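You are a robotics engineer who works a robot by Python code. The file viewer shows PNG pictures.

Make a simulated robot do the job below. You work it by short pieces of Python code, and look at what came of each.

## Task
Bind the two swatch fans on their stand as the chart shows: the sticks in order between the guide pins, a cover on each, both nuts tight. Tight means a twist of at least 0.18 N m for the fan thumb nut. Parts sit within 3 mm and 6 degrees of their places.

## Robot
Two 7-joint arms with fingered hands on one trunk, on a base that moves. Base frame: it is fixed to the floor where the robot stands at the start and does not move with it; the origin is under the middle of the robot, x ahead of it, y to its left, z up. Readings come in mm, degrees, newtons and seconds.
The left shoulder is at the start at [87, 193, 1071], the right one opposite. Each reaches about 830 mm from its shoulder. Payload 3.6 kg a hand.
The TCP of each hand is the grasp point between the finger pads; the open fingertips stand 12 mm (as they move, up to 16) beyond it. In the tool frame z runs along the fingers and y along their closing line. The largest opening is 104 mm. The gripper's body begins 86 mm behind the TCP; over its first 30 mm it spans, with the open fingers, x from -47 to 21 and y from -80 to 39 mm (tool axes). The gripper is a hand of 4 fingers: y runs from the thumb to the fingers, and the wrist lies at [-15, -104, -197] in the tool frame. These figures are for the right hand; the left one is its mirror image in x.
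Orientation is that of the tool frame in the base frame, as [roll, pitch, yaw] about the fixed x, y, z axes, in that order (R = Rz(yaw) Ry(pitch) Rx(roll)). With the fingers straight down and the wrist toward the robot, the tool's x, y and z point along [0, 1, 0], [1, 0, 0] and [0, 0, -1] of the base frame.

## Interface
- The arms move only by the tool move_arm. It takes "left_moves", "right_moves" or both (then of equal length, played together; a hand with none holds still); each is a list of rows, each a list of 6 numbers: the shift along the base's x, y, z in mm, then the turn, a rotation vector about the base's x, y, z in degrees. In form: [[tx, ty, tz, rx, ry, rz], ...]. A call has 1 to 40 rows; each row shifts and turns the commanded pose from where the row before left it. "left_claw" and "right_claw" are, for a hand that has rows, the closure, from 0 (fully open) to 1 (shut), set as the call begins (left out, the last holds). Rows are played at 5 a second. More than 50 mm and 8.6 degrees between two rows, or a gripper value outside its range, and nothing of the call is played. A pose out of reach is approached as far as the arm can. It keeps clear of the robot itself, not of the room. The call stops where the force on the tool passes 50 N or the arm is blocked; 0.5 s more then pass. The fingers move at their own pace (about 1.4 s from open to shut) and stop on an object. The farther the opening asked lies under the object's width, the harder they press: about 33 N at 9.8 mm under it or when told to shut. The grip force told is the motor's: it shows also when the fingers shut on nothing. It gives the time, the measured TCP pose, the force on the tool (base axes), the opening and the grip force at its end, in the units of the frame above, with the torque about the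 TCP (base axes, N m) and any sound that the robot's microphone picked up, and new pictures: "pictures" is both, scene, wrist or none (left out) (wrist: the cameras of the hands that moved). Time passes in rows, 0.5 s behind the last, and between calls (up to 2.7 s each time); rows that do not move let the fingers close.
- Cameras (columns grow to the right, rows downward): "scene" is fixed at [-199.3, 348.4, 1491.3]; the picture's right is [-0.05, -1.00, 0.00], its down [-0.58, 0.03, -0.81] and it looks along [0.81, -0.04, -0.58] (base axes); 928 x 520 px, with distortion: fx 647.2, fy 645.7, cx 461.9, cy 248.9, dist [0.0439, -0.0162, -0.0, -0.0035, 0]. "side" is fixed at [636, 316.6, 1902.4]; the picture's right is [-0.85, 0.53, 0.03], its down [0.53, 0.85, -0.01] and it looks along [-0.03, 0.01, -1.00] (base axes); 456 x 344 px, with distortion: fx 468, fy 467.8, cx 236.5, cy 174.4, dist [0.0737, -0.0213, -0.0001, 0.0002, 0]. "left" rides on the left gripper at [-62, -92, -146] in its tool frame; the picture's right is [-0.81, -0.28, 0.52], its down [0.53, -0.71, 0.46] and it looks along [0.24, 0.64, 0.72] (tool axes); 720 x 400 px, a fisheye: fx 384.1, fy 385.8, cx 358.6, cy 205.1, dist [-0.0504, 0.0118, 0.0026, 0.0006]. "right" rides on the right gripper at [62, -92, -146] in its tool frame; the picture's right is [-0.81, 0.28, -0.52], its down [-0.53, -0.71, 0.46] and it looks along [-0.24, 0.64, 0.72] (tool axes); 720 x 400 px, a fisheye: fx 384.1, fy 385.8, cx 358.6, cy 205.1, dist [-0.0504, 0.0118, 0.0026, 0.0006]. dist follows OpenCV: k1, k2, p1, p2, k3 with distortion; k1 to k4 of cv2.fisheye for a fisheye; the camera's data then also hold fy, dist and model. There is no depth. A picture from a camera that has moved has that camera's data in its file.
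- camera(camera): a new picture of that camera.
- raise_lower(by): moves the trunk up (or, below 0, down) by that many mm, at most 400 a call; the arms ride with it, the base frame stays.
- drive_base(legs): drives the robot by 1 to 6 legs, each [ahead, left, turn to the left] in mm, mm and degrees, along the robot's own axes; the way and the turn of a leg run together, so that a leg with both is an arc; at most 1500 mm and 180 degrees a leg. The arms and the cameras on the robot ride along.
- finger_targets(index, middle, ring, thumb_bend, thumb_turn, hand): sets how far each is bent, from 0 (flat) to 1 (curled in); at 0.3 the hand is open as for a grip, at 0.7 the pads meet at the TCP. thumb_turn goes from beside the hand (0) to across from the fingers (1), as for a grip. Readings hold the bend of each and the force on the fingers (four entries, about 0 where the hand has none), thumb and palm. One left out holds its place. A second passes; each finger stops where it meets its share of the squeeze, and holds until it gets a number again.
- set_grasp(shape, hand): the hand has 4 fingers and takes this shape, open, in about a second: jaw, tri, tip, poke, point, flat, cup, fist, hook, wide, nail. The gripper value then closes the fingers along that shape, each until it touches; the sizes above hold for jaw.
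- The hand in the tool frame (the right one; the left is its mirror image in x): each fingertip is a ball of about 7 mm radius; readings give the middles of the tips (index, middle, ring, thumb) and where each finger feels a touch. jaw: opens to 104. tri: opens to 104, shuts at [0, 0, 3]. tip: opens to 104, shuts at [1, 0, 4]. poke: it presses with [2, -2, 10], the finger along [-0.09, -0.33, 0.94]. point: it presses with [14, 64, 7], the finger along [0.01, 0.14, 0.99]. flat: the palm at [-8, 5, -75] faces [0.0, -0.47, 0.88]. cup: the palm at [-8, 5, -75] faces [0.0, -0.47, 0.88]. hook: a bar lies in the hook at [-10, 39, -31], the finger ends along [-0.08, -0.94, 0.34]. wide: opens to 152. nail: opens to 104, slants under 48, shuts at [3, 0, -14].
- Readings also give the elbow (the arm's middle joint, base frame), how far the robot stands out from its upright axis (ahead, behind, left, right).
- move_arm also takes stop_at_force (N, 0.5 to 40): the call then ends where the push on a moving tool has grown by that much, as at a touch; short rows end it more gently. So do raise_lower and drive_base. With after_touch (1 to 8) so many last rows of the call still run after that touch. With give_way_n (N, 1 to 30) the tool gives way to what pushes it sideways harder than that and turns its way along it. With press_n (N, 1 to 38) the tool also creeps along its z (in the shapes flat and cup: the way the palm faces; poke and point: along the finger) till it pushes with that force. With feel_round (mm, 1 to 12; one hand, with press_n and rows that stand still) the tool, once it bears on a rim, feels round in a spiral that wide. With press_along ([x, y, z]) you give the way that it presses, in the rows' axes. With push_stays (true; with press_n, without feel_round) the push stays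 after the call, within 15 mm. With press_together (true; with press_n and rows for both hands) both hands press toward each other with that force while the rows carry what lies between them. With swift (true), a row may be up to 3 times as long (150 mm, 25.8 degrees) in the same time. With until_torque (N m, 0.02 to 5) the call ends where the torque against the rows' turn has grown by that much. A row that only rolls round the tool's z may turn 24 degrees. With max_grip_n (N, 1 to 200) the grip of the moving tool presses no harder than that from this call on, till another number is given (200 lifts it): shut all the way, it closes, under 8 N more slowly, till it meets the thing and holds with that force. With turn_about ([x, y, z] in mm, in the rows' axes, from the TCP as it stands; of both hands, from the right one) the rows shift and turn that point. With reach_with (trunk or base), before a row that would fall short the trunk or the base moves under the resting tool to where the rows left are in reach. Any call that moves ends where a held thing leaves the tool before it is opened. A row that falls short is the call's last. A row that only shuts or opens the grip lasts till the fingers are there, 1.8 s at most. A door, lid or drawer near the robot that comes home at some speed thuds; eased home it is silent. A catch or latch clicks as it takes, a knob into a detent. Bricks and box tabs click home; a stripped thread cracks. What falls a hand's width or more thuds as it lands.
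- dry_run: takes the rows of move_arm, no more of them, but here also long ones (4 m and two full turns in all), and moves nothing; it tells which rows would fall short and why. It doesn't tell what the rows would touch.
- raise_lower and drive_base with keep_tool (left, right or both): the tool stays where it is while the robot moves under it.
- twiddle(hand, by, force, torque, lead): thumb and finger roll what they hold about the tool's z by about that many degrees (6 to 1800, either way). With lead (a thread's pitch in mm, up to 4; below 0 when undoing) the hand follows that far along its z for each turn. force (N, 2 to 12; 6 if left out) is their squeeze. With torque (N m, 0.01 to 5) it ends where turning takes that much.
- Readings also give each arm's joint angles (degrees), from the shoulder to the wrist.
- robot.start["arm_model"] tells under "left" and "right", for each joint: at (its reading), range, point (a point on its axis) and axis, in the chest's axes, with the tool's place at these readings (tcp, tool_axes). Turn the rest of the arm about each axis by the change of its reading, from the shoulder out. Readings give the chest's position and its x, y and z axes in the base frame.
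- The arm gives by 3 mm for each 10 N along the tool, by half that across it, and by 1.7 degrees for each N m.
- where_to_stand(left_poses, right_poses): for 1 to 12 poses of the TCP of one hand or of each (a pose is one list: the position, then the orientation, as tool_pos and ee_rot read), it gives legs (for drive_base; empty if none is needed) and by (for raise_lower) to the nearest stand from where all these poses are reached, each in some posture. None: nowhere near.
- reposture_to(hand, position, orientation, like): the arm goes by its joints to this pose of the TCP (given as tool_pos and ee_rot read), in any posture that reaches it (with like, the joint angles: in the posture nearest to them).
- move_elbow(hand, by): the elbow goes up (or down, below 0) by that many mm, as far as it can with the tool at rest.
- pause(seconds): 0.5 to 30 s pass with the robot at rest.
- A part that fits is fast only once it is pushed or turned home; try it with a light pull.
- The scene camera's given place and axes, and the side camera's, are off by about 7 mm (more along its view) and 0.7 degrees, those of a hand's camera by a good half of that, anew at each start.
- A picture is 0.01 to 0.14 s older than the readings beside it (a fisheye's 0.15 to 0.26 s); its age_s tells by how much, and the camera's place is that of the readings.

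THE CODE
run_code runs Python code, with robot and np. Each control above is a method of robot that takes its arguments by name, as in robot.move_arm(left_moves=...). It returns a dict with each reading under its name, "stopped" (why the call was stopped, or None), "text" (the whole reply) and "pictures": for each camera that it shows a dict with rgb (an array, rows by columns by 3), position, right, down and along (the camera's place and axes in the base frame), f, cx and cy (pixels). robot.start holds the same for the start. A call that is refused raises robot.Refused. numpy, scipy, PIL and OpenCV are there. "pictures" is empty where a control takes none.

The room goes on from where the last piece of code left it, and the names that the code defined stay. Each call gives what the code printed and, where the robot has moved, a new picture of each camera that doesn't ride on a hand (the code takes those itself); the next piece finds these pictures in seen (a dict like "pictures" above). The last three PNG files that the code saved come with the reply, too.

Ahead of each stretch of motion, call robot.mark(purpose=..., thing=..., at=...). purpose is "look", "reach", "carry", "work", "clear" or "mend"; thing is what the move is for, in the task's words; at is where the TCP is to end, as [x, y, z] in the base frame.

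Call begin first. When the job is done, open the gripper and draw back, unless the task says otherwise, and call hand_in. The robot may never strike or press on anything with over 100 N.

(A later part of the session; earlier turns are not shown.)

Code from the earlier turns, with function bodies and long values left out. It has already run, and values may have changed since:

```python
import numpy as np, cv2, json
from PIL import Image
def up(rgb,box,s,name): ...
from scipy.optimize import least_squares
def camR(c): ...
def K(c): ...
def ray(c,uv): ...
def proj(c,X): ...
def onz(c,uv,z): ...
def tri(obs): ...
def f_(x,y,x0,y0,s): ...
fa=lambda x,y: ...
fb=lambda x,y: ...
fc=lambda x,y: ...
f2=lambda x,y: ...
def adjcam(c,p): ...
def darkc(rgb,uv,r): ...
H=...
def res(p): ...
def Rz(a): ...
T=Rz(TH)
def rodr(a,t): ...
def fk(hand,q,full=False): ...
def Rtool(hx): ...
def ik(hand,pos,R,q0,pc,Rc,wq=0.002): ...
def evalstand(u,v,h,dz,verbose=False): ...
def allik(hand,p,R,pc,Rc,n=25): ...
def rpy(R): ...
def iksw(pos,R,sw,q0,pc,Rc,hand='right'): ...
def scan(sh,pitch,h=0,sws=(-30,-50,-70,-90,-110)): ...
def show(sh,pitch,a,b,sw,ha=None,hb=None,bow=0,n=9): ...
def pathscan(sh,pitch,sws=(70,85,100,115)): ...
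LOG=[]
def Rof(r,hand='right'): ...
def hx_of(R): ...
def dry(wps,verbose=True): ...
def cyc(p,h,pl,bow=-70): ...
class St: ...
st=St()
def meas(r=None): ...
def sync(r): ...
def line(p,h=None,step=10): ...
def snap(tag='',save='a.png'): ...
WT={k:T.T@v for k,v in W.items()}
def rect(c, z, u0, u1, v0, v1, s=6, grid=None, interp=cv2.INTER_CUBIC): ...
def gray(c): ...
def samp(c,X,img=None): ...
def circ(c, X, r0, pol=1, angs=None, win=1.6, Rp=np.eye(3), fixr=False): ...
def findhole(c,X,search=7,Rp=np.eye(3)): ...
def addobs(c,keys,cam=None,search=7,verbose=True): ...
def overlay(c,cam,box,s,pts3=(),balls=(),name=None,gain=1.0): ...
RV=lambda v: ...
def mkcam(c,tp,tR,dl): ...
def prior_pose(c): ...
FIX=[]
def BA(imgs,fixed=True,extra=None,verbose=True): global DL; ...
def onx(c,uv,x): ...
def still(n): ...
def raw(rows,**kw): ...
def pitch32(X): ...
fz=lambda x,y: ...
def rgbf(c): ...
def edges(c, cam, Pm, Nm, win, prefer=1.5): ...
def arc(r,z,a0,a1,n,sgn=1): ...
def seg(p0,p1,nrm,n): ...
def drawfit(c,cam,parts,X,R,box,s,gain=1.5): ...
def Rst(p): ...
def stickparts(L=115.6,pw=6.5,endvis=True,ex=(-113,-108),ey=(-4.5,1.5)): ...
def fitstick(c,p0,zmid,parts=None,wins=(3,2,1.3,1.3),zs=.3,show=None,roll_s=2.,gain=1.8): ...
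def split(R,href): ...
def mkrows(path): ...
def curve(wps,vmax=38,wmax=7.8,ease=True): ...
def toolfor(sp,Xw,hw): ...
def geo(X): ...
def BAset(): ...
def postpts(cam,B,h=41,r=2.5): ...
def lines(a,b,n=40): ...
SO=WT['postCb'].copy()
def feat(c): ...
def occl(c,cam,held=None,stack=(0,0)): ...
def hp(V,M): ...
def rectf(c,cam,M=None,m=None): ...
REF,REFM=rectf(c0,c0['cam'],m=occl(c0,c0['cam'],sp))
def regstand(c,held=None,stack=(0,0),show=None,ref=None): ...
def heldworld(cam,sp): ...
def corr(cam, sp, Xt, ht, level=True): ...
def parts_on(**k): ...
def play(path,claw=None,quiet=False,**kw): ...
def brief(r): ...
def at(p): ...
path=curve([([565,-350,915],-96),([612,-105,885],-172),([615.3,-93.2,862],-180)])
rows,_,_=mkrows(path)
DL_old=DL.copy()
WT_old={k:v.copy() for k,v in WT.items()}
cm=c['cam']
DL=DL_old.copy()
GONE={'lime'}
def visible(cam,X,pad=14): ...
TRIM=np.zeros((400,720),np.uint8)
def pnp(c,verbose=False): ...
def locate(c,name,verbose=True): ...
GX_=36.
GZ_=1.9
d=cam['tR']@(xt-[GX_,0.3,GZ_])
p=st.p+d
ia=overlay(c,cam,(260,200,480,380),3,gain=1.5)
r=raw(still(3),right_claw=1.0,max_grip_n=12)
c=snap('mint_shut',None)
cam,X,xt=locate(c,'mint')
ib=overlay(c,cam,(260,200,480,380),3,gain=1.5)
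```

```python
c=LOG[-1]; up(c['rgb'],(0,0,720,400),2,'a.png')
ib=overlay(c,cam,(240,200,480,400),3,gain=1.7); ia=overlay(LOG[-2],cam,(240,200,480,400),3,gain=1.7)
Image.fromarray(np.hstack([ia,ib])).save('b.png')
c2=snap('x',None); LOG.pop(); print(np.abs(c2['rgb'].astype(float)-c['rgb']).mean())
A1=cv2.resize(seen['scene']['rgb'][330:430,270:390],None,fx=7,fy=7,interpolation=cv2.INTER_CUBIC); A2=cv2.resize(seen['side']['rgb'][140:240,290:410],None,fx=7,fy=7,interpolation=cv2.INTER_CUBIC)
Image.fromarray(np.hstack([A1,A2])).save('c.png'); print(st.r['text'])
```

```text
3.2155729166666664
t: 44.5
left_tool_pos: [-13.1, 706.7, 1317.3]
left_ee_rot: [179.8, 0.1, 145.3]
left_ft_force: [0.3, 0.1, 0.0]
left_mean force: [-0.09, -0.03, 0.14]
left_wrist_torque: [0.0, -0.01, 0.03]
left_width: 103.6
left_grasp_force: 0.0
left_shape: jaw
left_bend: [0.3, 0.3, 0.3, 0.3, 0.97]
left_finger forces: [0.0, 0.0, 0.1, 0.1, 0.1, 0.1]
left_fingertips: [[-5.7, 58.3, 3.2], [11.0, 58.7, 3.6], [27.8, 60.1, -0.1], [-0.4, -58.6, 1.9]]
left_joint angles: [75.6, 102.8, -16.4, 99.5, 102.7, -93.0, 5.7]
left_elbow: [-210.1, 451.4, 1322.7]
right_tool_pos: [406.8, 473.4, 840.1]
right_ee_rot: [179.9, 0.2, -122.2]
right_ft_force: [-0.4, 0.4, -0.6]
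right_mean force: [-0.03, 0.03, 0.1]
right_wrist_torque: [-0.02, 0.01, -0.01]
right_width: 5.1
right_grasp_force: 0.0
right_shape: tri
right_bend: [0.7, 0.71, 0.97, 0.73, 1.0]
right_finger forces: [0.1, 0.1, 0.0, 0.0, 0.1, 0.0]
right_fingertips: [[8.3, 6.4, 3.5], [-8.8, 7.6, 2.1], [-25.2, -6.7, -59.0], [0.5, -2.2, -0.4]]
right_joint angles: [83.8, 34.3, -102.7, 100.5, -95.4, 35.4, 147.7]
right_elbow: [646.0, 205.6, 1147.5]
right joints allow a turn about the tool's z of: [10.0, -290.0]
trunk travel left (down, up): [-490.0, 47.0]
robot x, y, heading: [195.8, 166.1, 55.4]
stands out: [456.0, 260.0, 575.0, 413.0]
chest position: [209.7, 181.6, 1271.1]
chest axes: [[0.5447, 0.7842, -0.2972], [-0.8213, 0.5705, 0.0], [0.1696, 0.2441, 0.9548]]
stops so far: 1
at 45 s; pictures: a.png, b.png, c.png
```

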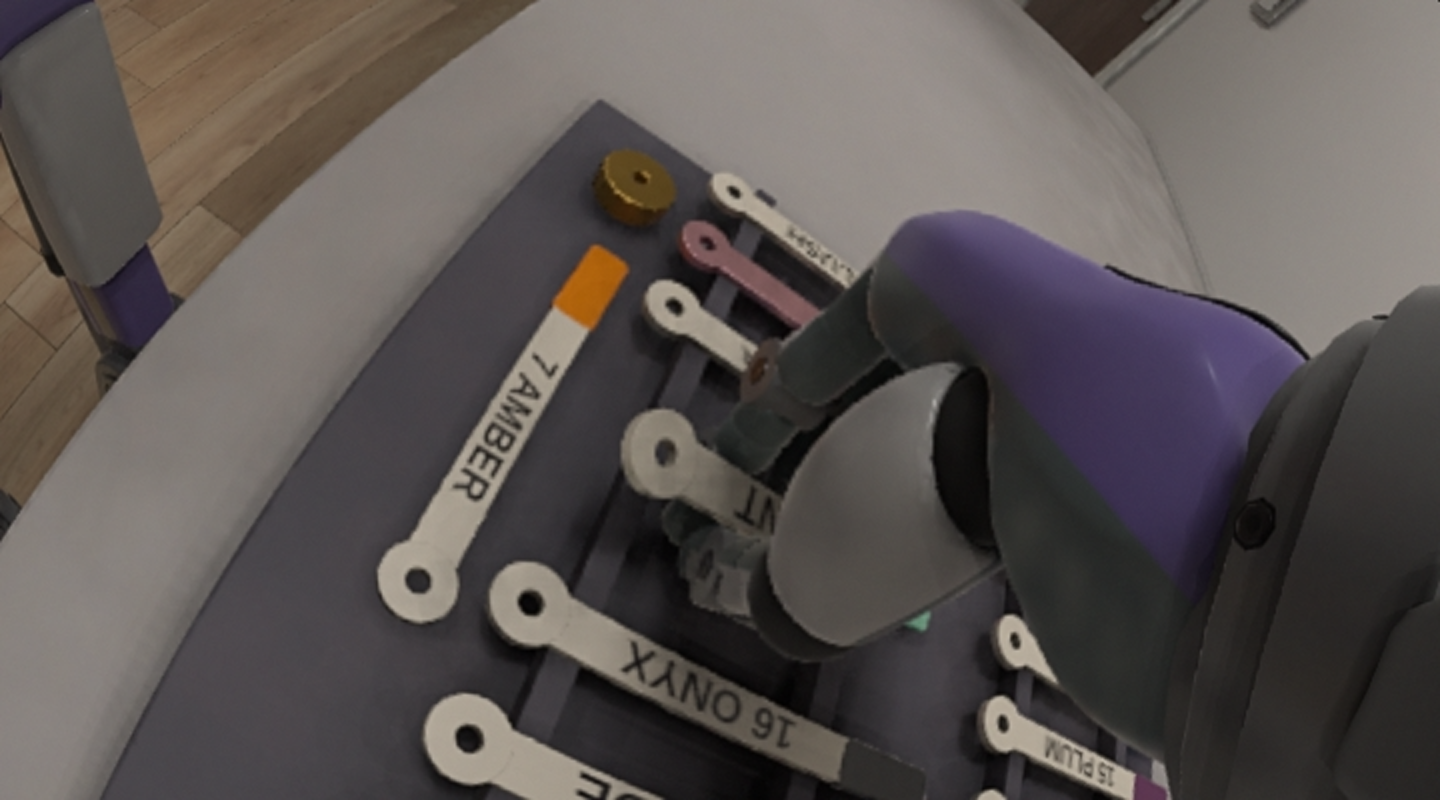

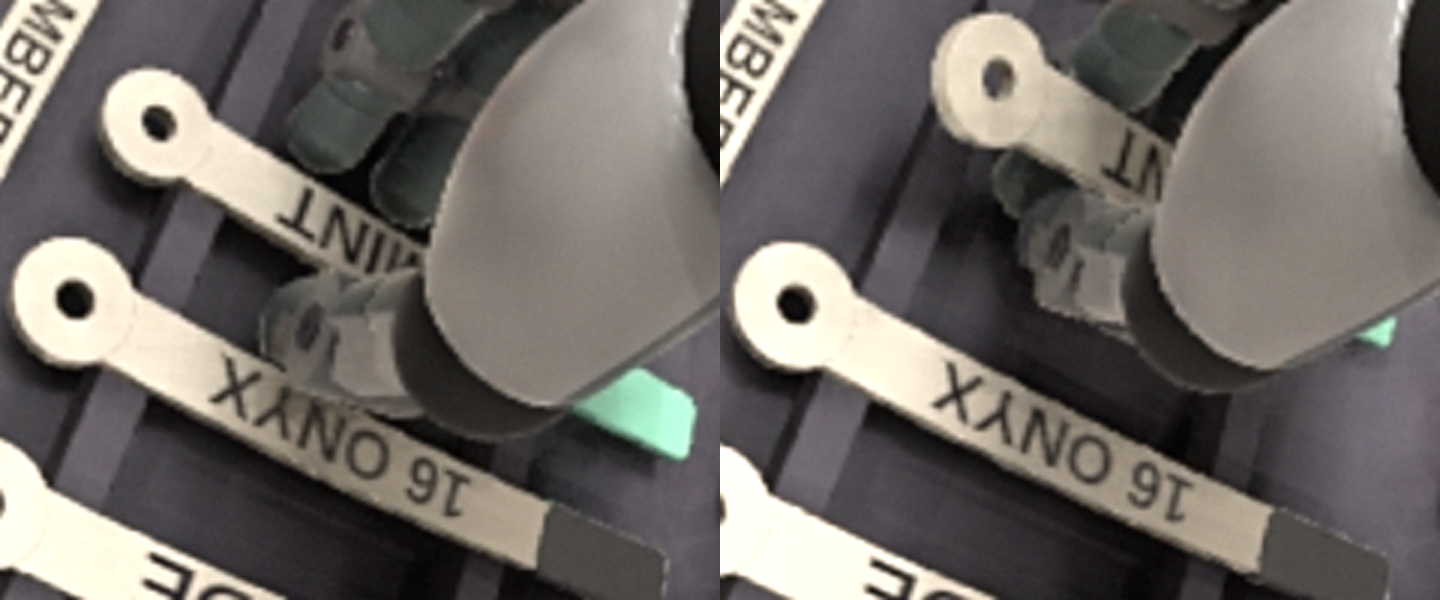

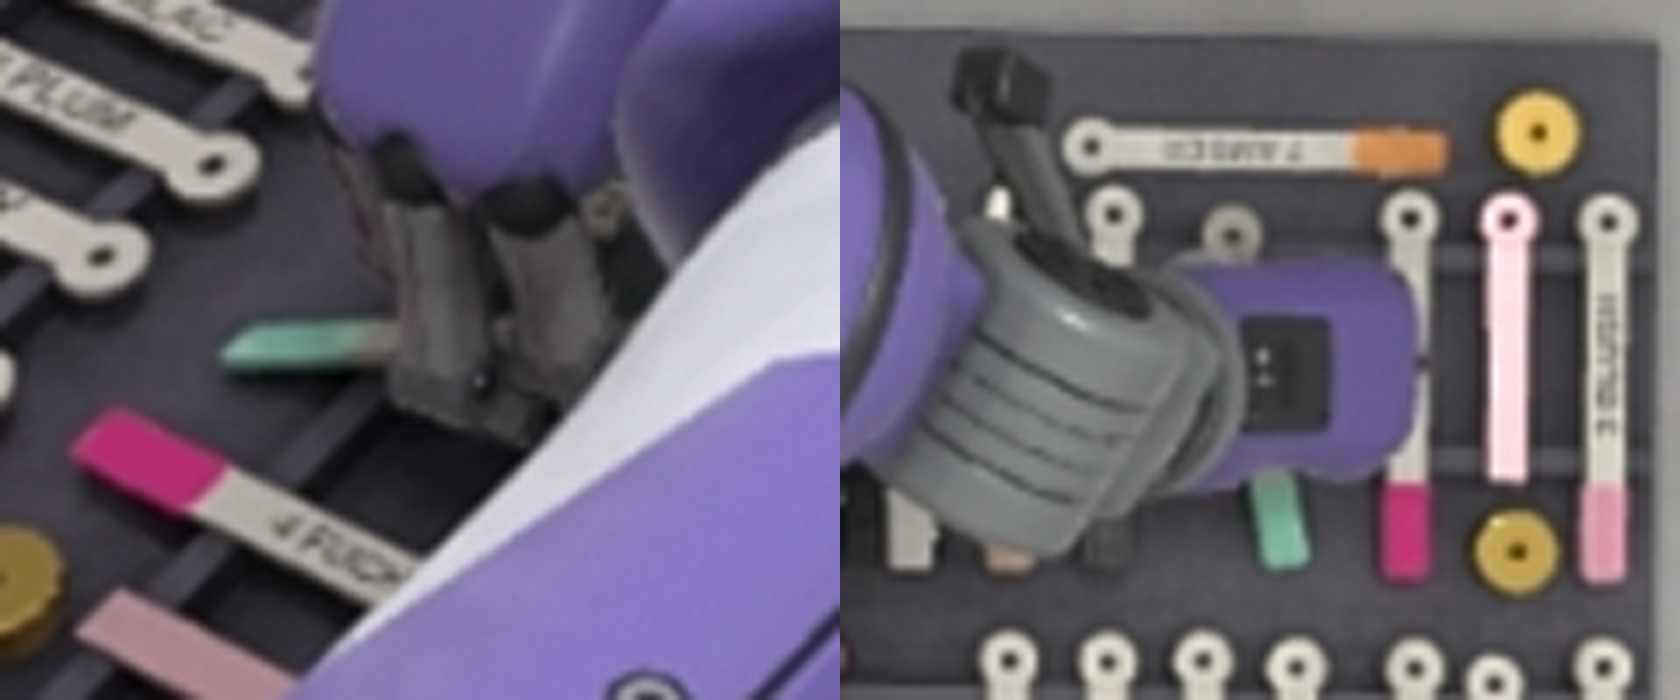

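```python
def fixcam(i,rgb):
    o={k:v for k,v in FIX[i]['cam'].items() if k not in('g','rgbf','feat','cam')}; o['rgb']=rgb; return o
scn=fixcam(0,seen['scene']['rgb']); sid=fixcam(1,seen['side']['rgb']); cam=c['cam']
print('hole',tri([(cam,f2(666,453)),(sid,f_(1232-840,235,290,140,7)),(scn,f_(603,213,270,330,7))]))
print('tail',tri([(sid,f_(1287-840,567,290,140,7)),(scn,f_(240,341,270,330,7))]))
print('tail corner near',tri([(cam,f2(925,628)),(sid,f_(1265-840,568,290,140,7)),(scn,f_(258,325,270,330,7))]))
print('tail corner far',tri([(sid,f_(1308-840,562,290,140,7)),(scn,f_(222,355,270,330,7))]))
print(cam['tp'])
```

```text
hole (array([596.69, -92.49, 878.92]), [array([33.6, -4.3]), array([0.9, 3.5]), array([14.4,  4.9])])
tail (array([695.63, -62.75, 829.6 ]), [array([-0.2, -0.3]), array([-0.6, -0. ])])
tail corner near (array([696.35, -68.96, 827.86]), [array([0.2, 0.5]), array([-0. , -0.2]), array([-0.3,  0. ])])
tail corner far (array([693.84, -56.56, 832.37]), [array([-0.2, -0.2]), array([-0.4, -0. ])])
[617.49 -89.41 839.16]
at 45 s; pictures: none, as the robot has not moved
```

```python
print('hole',tri([(cam,f2(666,453)),(sid,f_(1232-840,235,290,140,7))]))
robot.mark(purpose='mend',thing='stick 10 MINT',at=at([618,-80,838]))
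p=st.p.copy()
r=play([(p+[0,2,-1],-180),(p+[0,3,-1.5],-180)],claw=0.82)
c=snap('mint_open1','a.png')
```

```text
hole (array([589.19, -90.86, 863.7 ]), [array([-0.5, -1. ]), array([-0.1,  0.2])])
t 45.3 tcp [616.7 -86.9 838.1] hx -179.7 | cmd [617.8 -88.2 837.2] -180.0 | F [-1.2 -0.6  0.6] M [-0.03 -0.03  0.04] w 18.0 g 0.0 ff [0.0, 0.0, 0.0, 0.1, 0.4] touch [None, None, None, [2.5, -21.3, 12.0]]
at 45 s; pictures: scene, side, a.png
```

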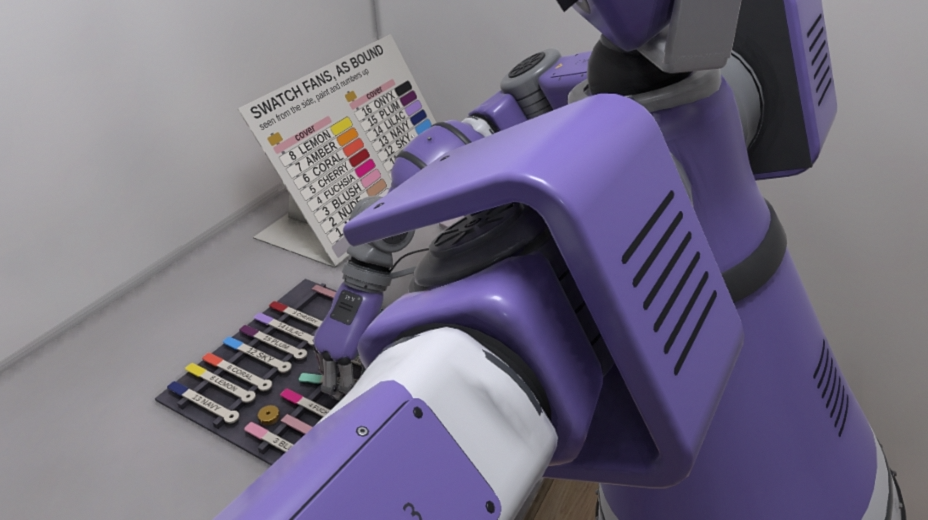

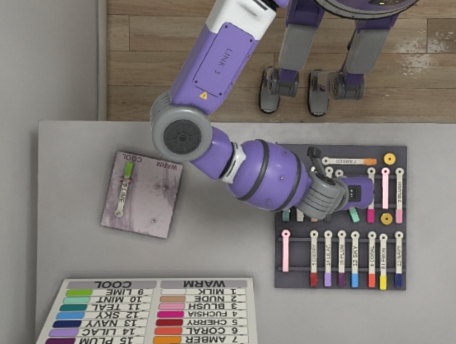

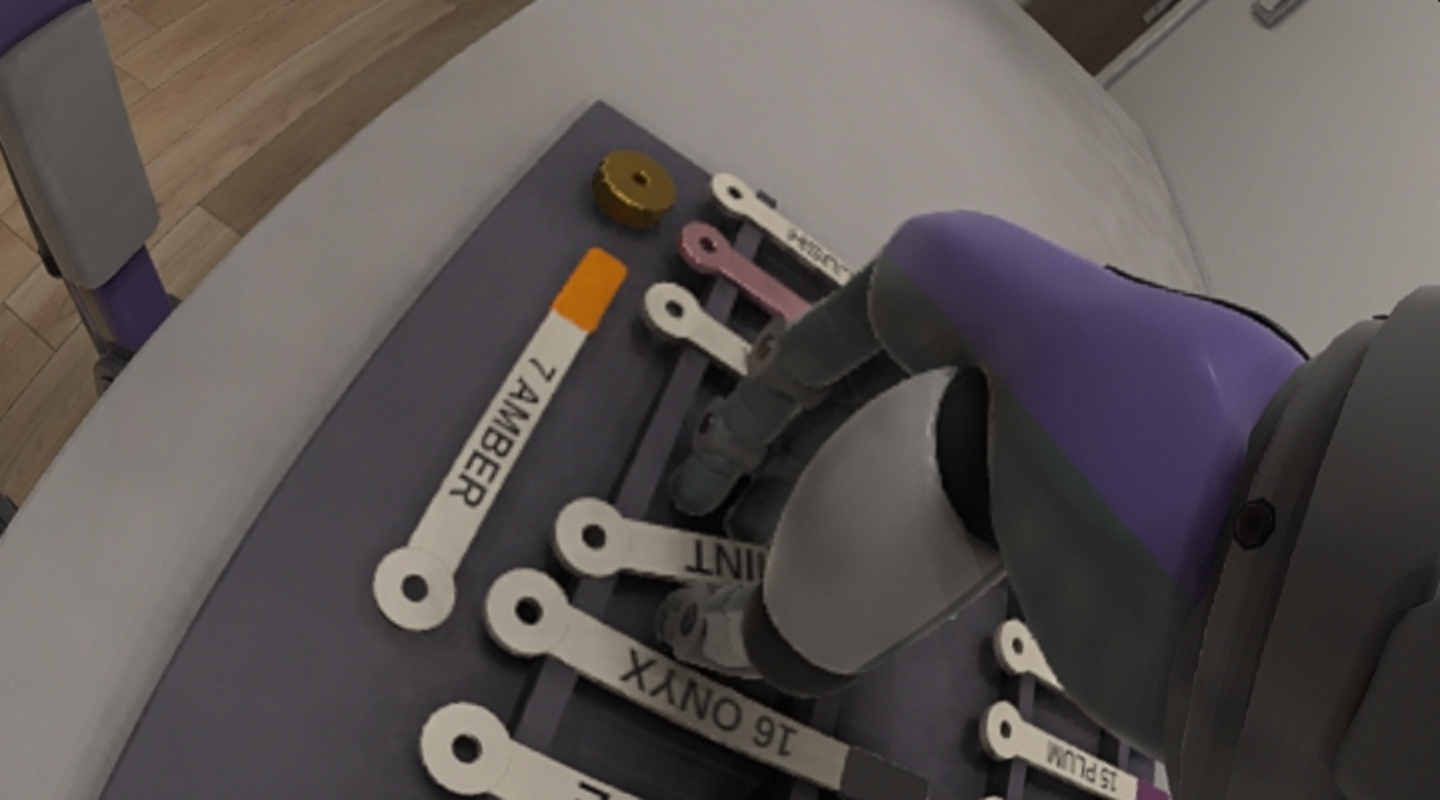

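```python
c=LOG[-1]; GONE.add('mint'); cam=pnp(c,True); X=findhole(cam,onz(cam,f2(593,537),837.8),4)[0]; print(X,cam['tp'],cam['tR'].T@(X-cam['tp']))
sid=fixcam(1,seen['side']['rgb']); scn=fixcam(0,seen['scene']['rgb'])
Image.fromarray(np.hstack([rect(cam,837.8,560,720,-150,-20,5,10),rect(sid,837.8,560,720,-150,-20,5,10)])).save('a.png')
Image.fromarray(rect(scn,837.8,560,720,-150,-20,5,10)).save('b.png')
```

```text
pnp ['nude', 'onyx', 'fuchsia', 'plum', 'amber'] [ 0.5  -0.53 -0.33  0.03  0.01 -0.06] rms px 0.27
[ 588.58 -100.22  837.8 ] [617.5  -87.11 837.73] [ 28.97 -13.01  -0.21]
at 45 s; pictures: a.png, b.png
```

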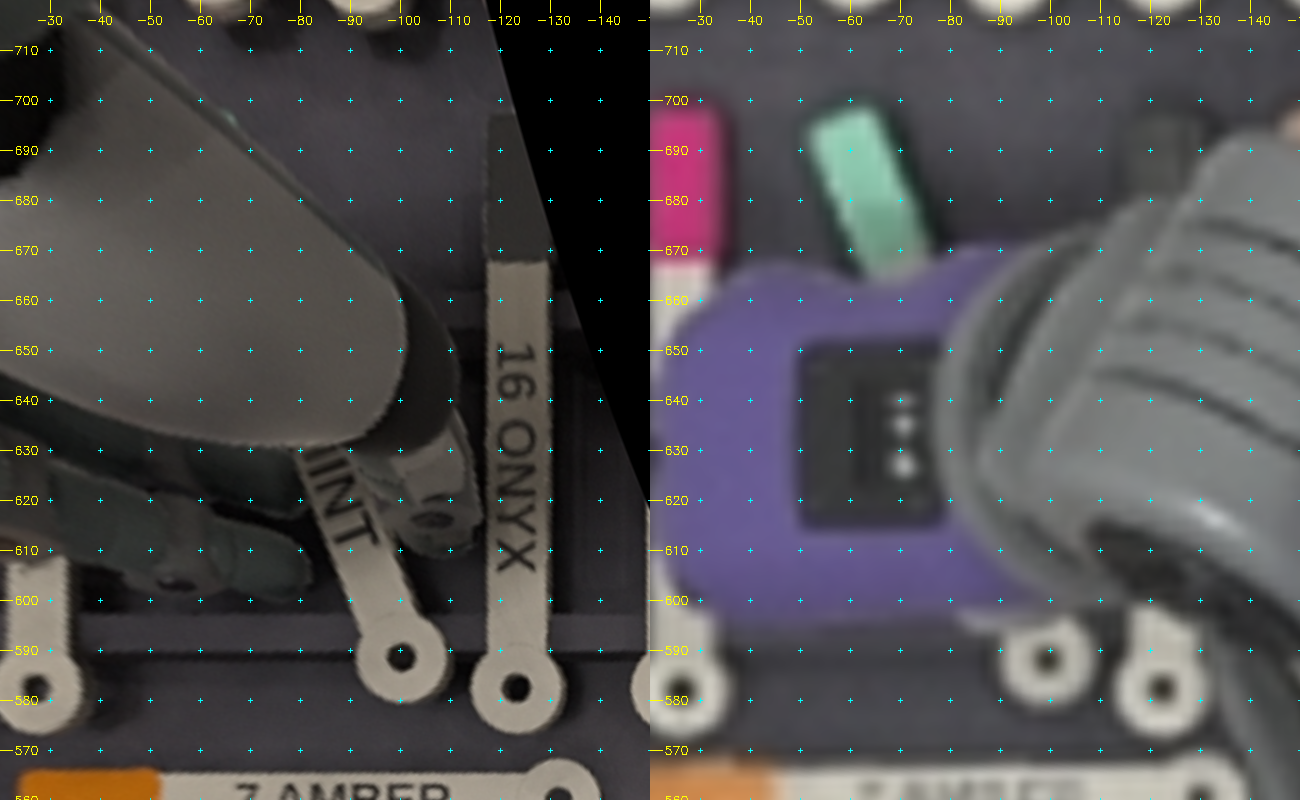

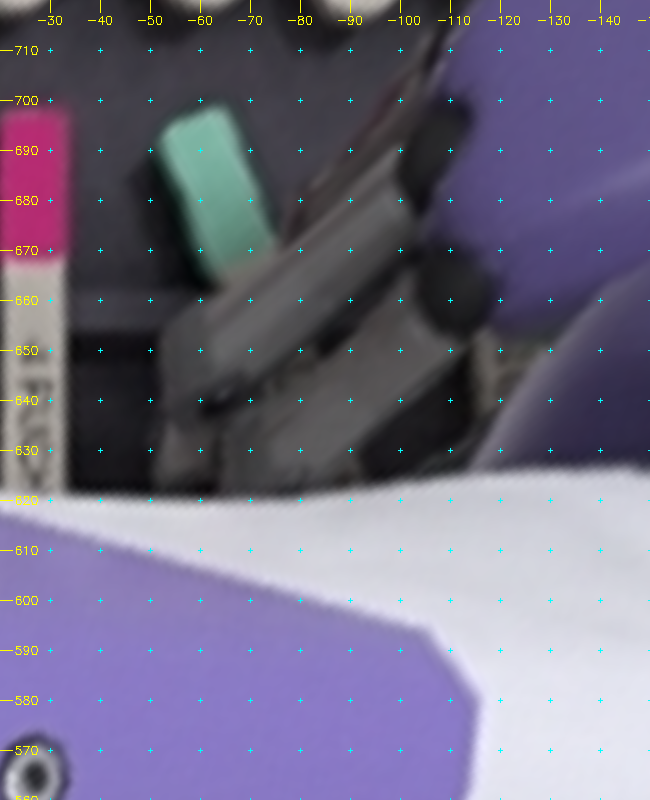

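```python
WT['mint']=X.copy(); hm=-158.9; GZ_=4.5
tp=X-Rtool(hm)@np.array([GX_,0.3,GZ_]); p=st.p+tp-cam['tp']; print(tp,p)
r=play(curve([(p,hm-.3)],vmax=5,wmax=7,ease=False))
c=snap('mint_down2',None); cam,X,xt=locate(c,'mint'); ia=overlay(c,cam,(260,200,480,380),3,gain=1.5)
r=raw(still(4),right_claw=1.0,max_grip_n=5); brief(r); print(r['right_fingertips'])
c=snap('mint_shut2',None);  ib=overlay(c,cam,(260,200,480,380),3,gain=1.5)
Image.fromarray(np.hstack([ia,ib])).save('a.png'); cam,X,xt=locate(c,'mint')
```

```text
[622.27 -87.54 842.3 ] [622.53 -88.63 841.81]
t 46.3 tcp [622.  -86.2 842.4] hx -159.3 | cmd [622.5 -88.6 841.8] -159.2 | F [-1.1  0.2  0. ] M [ 0.02  0.   -0.03] w 18.4 g 0.0 ff [0.1, 0.1, 0.0, 0.0, 0.0] touch None
pnp ['milk', 'nude', 'onyx', 'fuchsia', 'blush', 'sky', 'coral', 'amber'] [ 0.38 -0.84 -0.21  0.02 -0.12 -0.23] rms px 0.27
mint hole [ 588.52 -100.16  837.8 ] in tool [36.95 -0.44  4.15] tool [622.98 -86.85 842.03]
t 48.0 tcp [622.6 -86.3 841.8] hx -159.3 | cmd [622.5 -88.6 841.8] -159.2 | F [0.2 0.2 0.8] M [ 0.02 -0.01  0.02] w 5.5 g 4.3 ff [2.5, 2.9, 0.1, 0.1, 5.5] touch [[9.1, 6.2, 4.0], [-8.7, 5.1, 3.7], None, [-0.4, -7.4, 3.2]]
[[7.7, 10.8, 4.3], [-8.0, 10.1, 4.4], [-24.7, -6.2, -62.8], [0.1, -13.2, 3.1]]
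pnp ['milk', 'nude', 'onyx', 'fuchsia', 'blush', 'sky', 'coral', 'amber'] [-0.33 -1.38 -0.19 -0.    0.01  0.06] rms px 0.20
mint hole [588.13 -98.95 837.8 ] in tool [36.26  1.18  4.03] tool [622.46 -87.21 841.84]
at 48 s; pictures: scene, side, a.png
```

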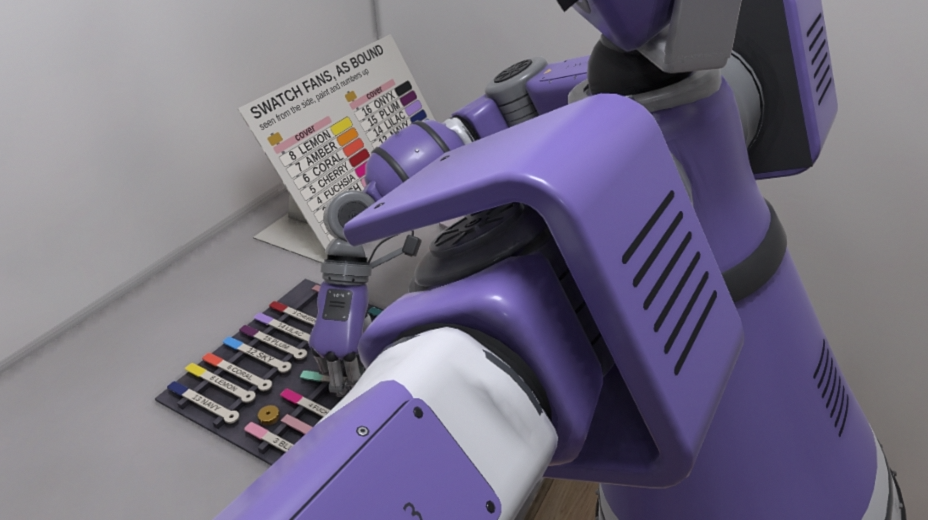

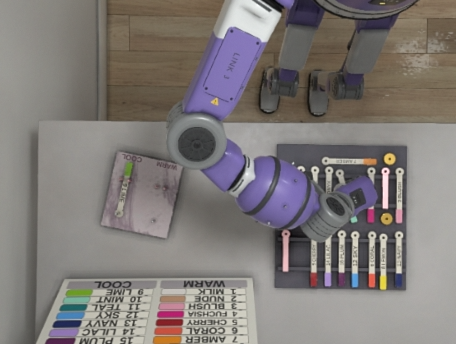

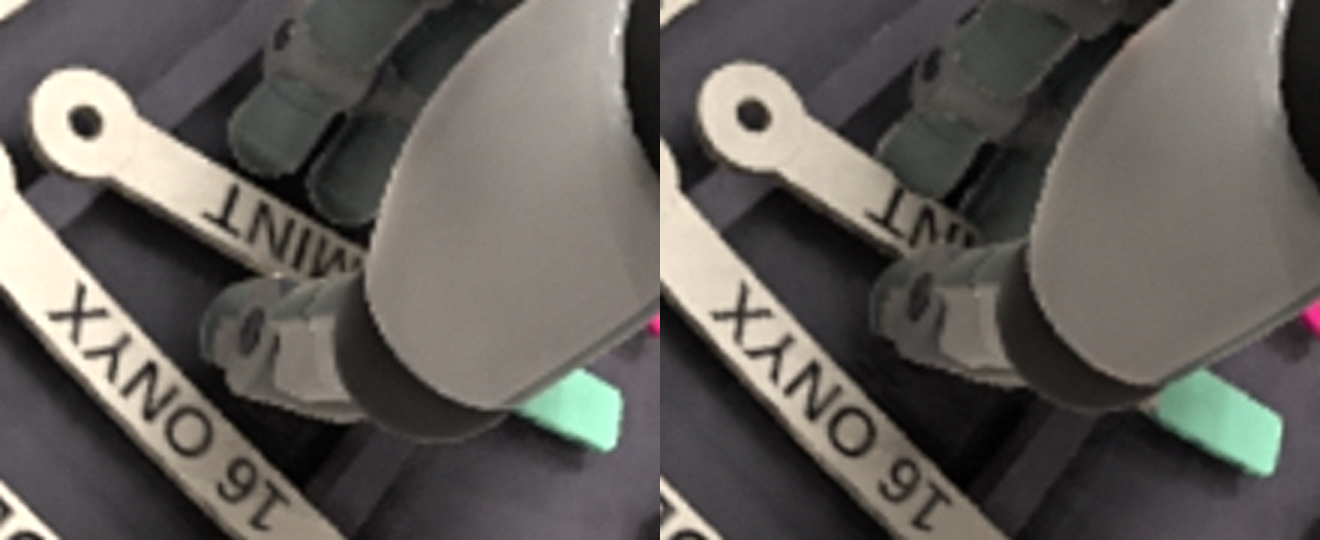

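```python
PT=stickparts(L=115.8,ex=(-111,-100),ey=(-4,4))
sp,rms=fitstick(c,[xt[0],xt[1],xt[2],0,3,0],xt[2]+1.5,parts=PT,show='c.png',gain=1.3,roll_s=1); print(sp,rms); ZM=xt[2]+1.5
OFFS={'C':np.array([0.8,1.5,0.8])}
def carry(sp,fan,hz=17.,**kw):
    p,R=toolfor(sp,WT['post'+fan+'t']+[0,0,hz],HSF[fan]); h,t=split(R,0); p=p-OFFS[fan]; p0=st.p.copy(); h0=st.h
    mid=np.array([(p0[0]+p[0])/2-65,(p0[1]+p[1])/2,912])
    path=curve([(p0+[0,0,22],h0),(p0+[-6,-22,52],h0+9),(mid,(h0+h)/2),(p+[-5,22,14],h-7,t),(p,h,t)])
    rows,_,_=mkrows(path); o=robot.dry_run(right_moves=rows)['text']
    assert o.startswith('every row'),o
    return play(path,**kw)
HSF={'C':-12.0,'W':-11.6}
robot.mark(purpose='carry',thing='stick 10 MINT',at=at([649,-588,842]))
r=carry(sp,'C')
c=snap('mint_over'); sp2,rms=fitstick(c,sp,ZM,parts=PT,show='b.png'); print(sp2,rms)
cam,e,ncc=regstand(c,sp2,(1,0)); X,hw,pw=heldworld(cam,sp2); print(e,ncc,'hole - post tip',X-WT['postCt'],hw,pw)
```

```text
[36.17  1.4   4.06  0.25  3.14  2.91] 0.6463682828231814
t 52.9 tcp [ 646.8 -588.9  893.9] hx -8.6 | cmd [ 648.5 -589.9  891.2] -8.9 | F [-0.7 -0.7  0.9] M [-0.   -0.04 -0.01] w 5.1 g 5.4 ff [3.0, 2.5, 0.1, 0.1, 5.6] touch [[7.4, 5.3, 4.5], [-8.8, 5.2, 4.7], None, [-0.6, -7.4, 3.3]]
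[36.31 -0.73  2.2   2.92  0.78  0.89] 0.15333468926573715
[ 0.19 -0.44  1.57 -0.93] 0.756801039197956 hole - post tip [-1.25  2.01 21.9 ] -10.257252883704632 2.7570888123231763
at 53 s; pictures: scene, side, c.png, a.png, b.png
```

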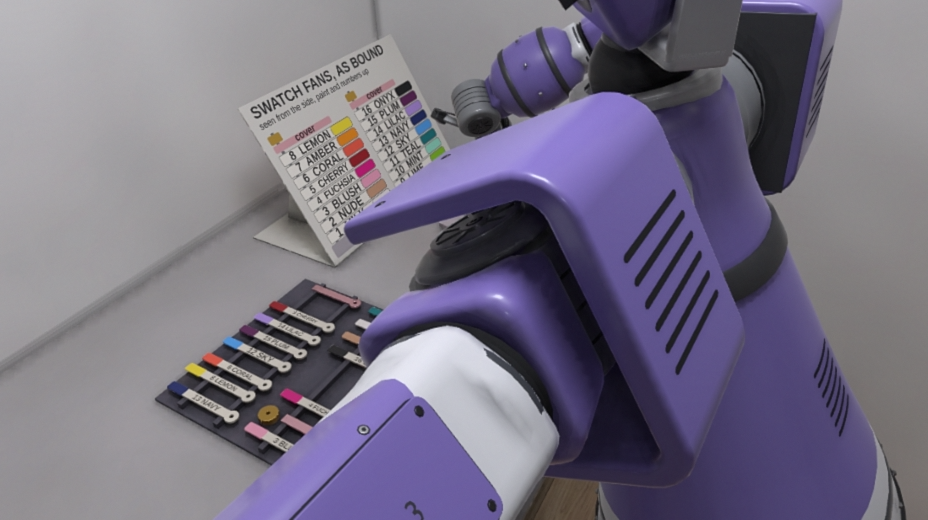

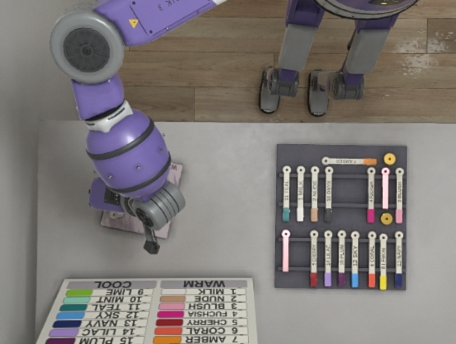

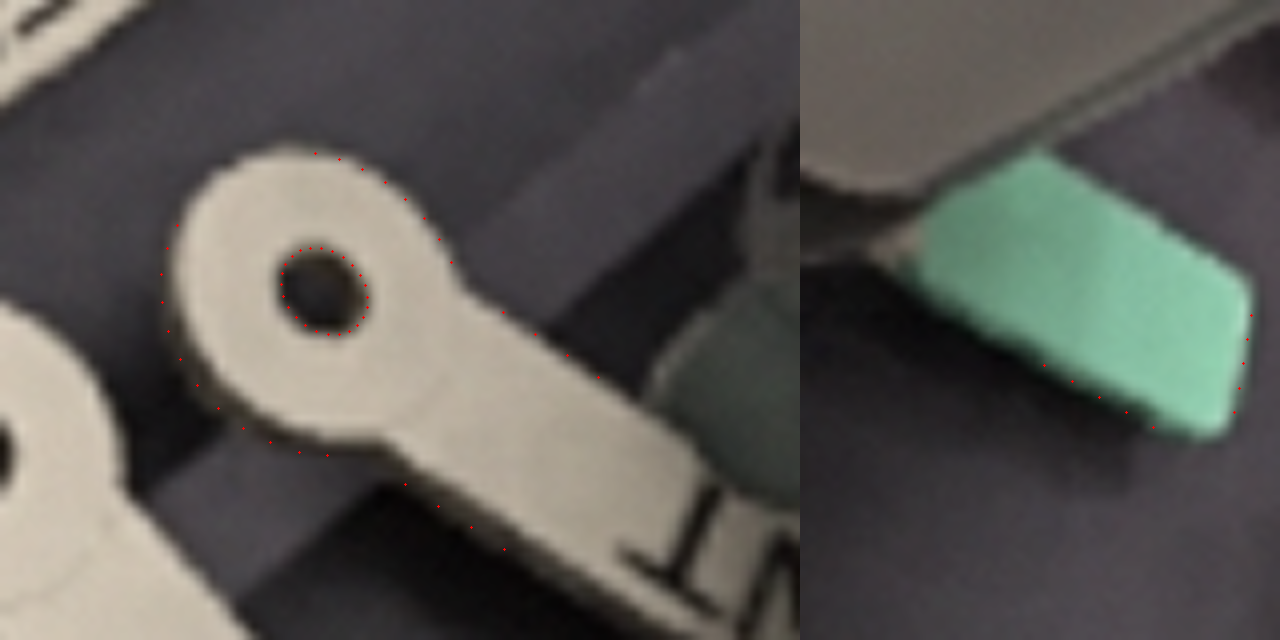

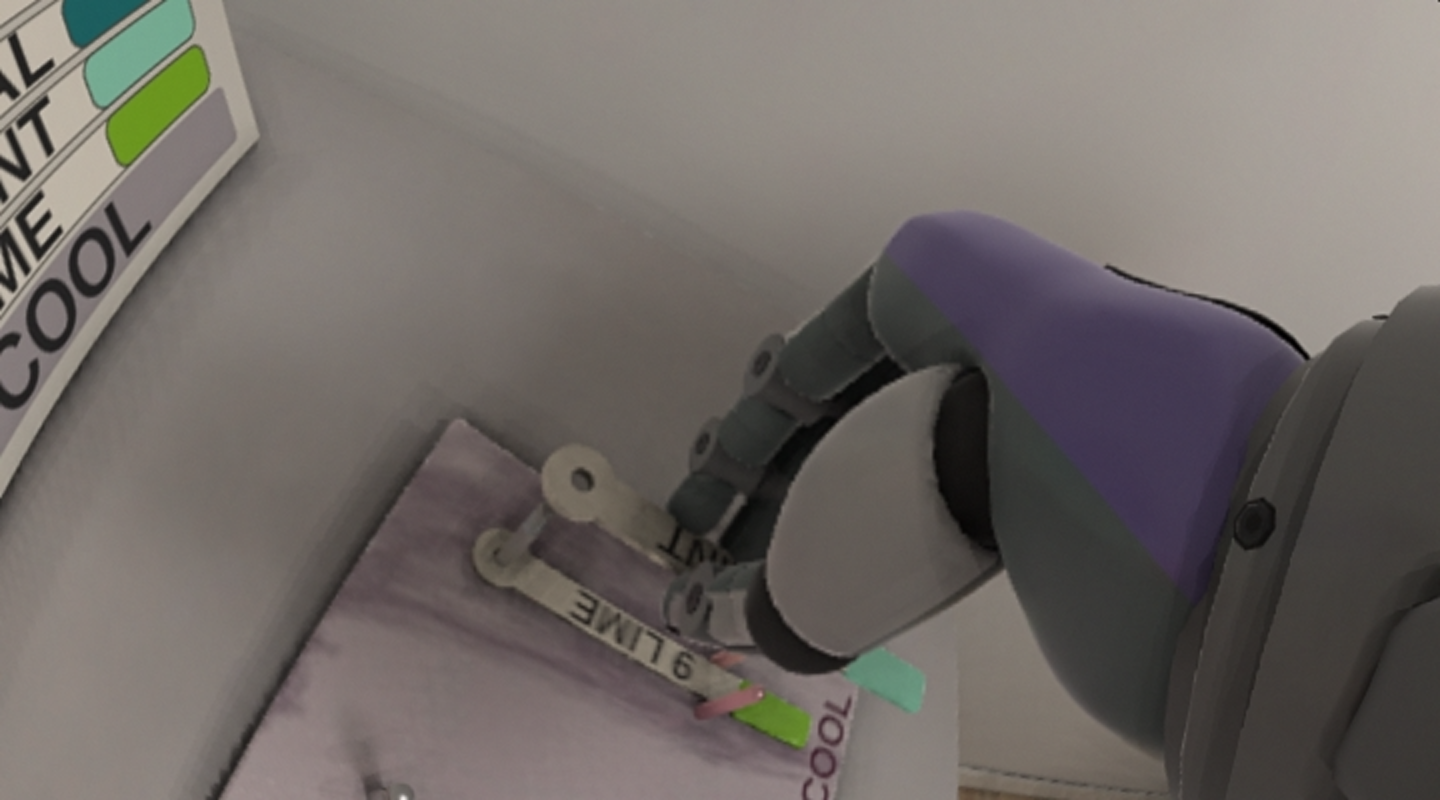

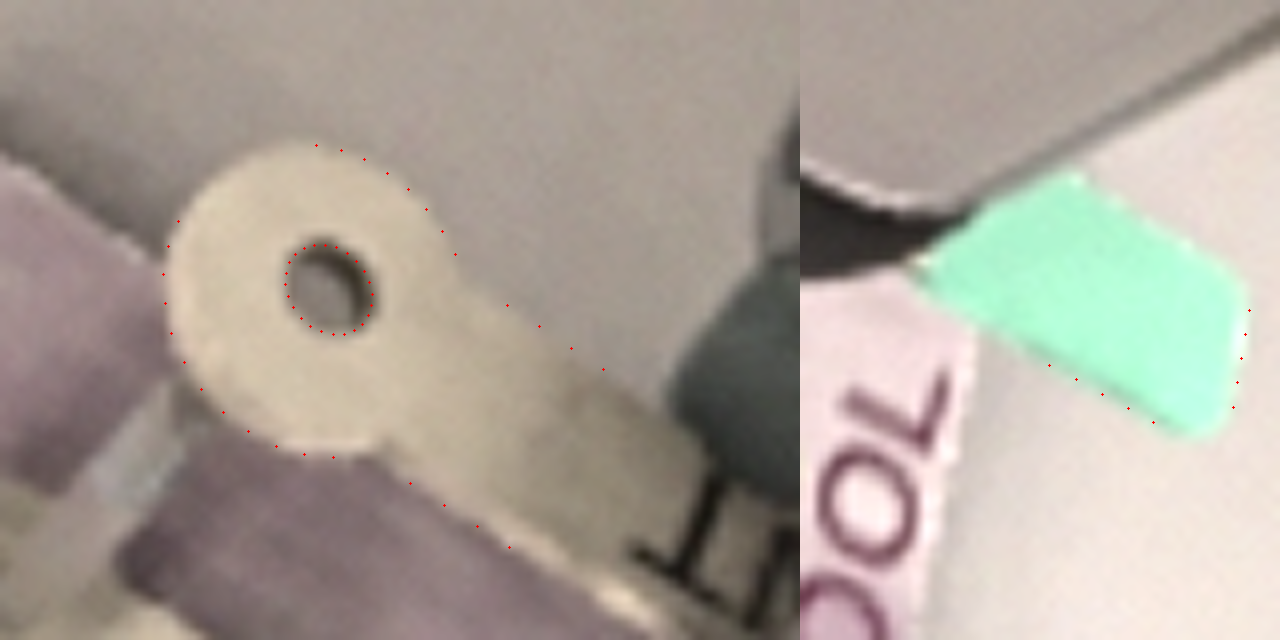

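```python
def regstand(c,held=None,stack=(0,0),show=None,ref=None):
    tp,tR=prior_pose(c); cam=mkcam(c,tp,tR,DL); _,M=rectf(c,cam,m=occl(c,cam,held,stack)); RF,RM=ref or (REF,REFM); M=M&RM
    Rh=[hp(v,M) for v in RF]; piv=SO+[0,0,0]
    def cam_(e): 
        Q=RV([0,0,e[3]]); return mkcam(c,piv+Q@(tp-piv)+e[:3],Q@tR,DL)
    def f(e):
        V,_=rectf(c,cam_(e),M); return np.r_[np.concatenate([(hp(v,M)-a)[M][::2] for v,a in zip(V,Rh)])/.02/4,(e[:3]-[.4,-1.2,.2])/[1.2,1.2,.7],(e[3]+.6)/.4]
    s=least_squares(f,[.4,-1.2,.2,-.6],loss='soft_l1',f_scale=.25,x_scale=[1,1,1,.3],jac=lambda e:np.stack([(f(e+d)-f(e-d))/(2*d.sum()) for d in np.diag([.15,.15,.3,.05])],1),max_nfev=12)
    cam=cam_(s.x); V,_=rectf(c,cam,M); a,b=hp(V[0],M)[M],Rh[0][M]; ncc=(a@b)/np.sqrt((a@a)*(b@b))
    if show: Image.fromarray(cv2.resize(np.clip(128+np.vstack([hp(V[0],M)[::-1,::-1],Rh[0][::-1,::-1]])*1200,0,255).astype(np.uint8),None,fx=2.5,fy=2.5)).save(show)
    c['cam']=cam; return cam,s.x,ncc
cam,e,ncc=regstand(c,sp2,(1,0),show='c.png'); X,hw,pw=heldworld(cam,sp2); print(e,ncc,'hole - post tip',X-WT['postCt'],hw,pw)
def standov(c,cam,fan,n,name,box=(205,200,435,385),s=6):
    X0=WT['post'+fan+'b']+[0,0,3*n]; Rw=Rtool(HSF[fan])
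    prt=[arc(9,0,-135,135,24),seg([-10,6,0],[-115,6,0],[0,1,0],24),seg([-10,-6,0],[-115,-6,0],[0,1,0],24),seg([-115.6,-6,0],[-115.6,6,0],[0,1,0],4)] if n else []
    return overlay(c,cam,box,s,pts3=[X0+a[0]@Rw.T for a in prt]+postpts(cam,WT['post'+fan+'b'],40.7)+postpts(cam,WT['g'+fan+'1b'],32.4,2.3)+postpts(cam,WT['g'+fan+'2b'],32.4,2.3),gain=1.6,name=name)
standov(c,cam,'C',1,'a.png');
```

```text
[ 0.19 -0.5   1.4  -0.95] 0.7545507269179469 hole - post tip [-1.25  1.95 21.74] -10.275963252191957 2.757088812323177
at 53 s; pictures: c.png, a.png
```

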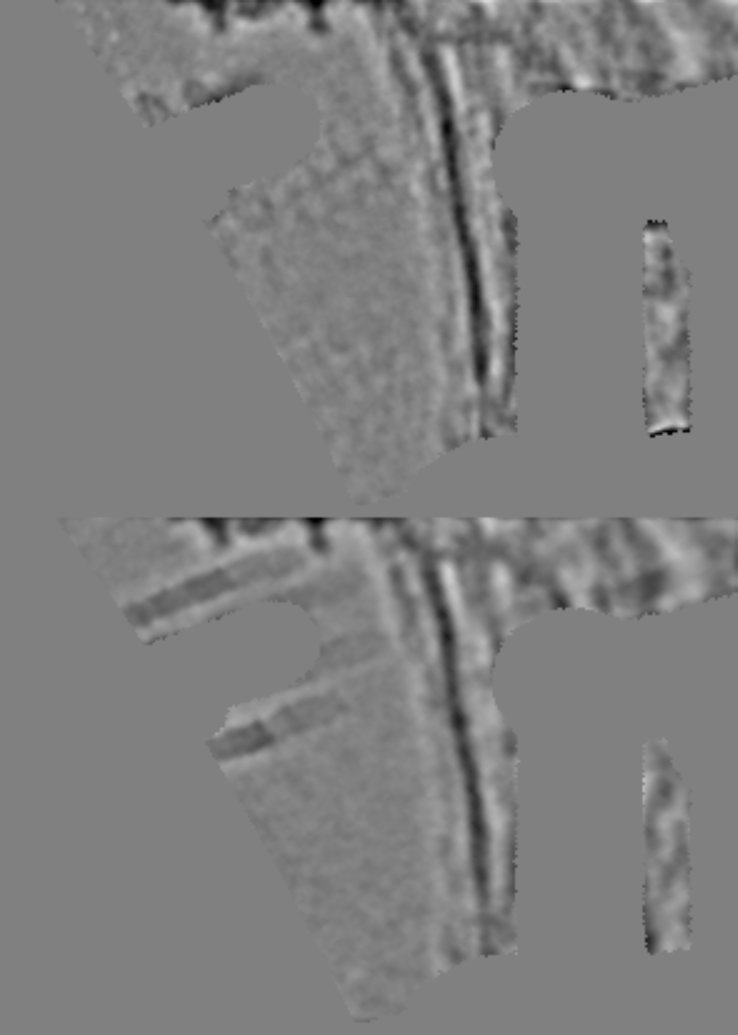

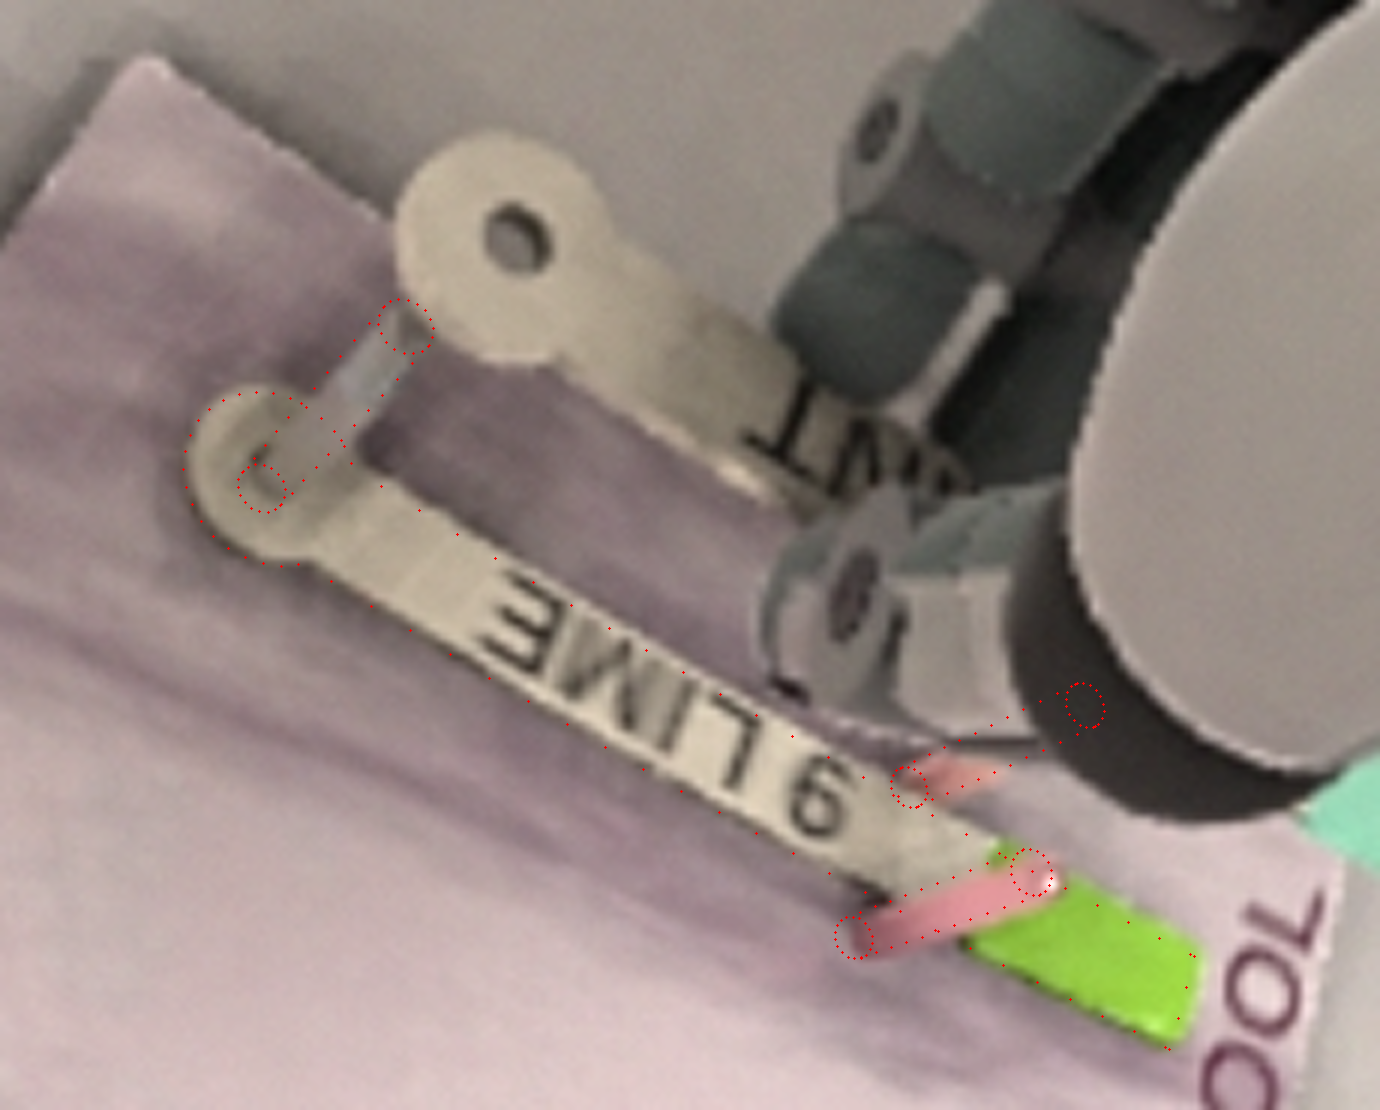

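```python
sp=sp2
p,h,t=corr(cam,sp,WT['postCt']+[0,-0.3,-3],HSF['C']); print(p-st.p,h,t)
r=play([(p+[0,0,d],h,t) for d in(17,11,7,4,2,0)])
c=snap('mint_in',None); PT2=PT[1:]; sp2,rms=fitstick(c,sp,ZM,parts=PT2,wins=(2,1.3,1.3),show='b.png',roll_s=1); print(sp2,rms)
cam,e,ncc=regstand(c,sp2,(1,0)); X,hw,pw=heldworld(cam,sp2); print(e,ncc,'hole - post tip',X-WT['postCt'],hw,pw)
standov(c,cam,'C',1,'a.png',box=(225,190,465,385));
```

```text
[  1.58  -1.21 -22.99] -10.505912024153242 [-2.84 -3.01 -0.  ]
t 54.6 tcp [ 648.8 -588.7  868.7] hx -10.5 | cmd [ 650.1 -591.1  868.2] -10.5 | F [ 0.   0.  -0.1] M [0.01 0.01 0.02] w 5.6 g 5.5 ff [2.2, 3.7, 0.1, 0.1, 6.5] touch [[9.6, 3.8, 3.5], [-8.6, 5.3, 4.1], None, [-1.0, -7.3, 3.2]]
[36.16 -1.61  3.01  1.55  1.   -1.47] 0.28714017023892735
[ 0.45 -1.92  0.57 -0.6 ] 0.7495829712457264 hole - post tip [ 0.73 -0.07 -6.22] -12.001202622583707 -1.294470761122262
at 55 s; pictures: scene, side, b.png, a.png
```

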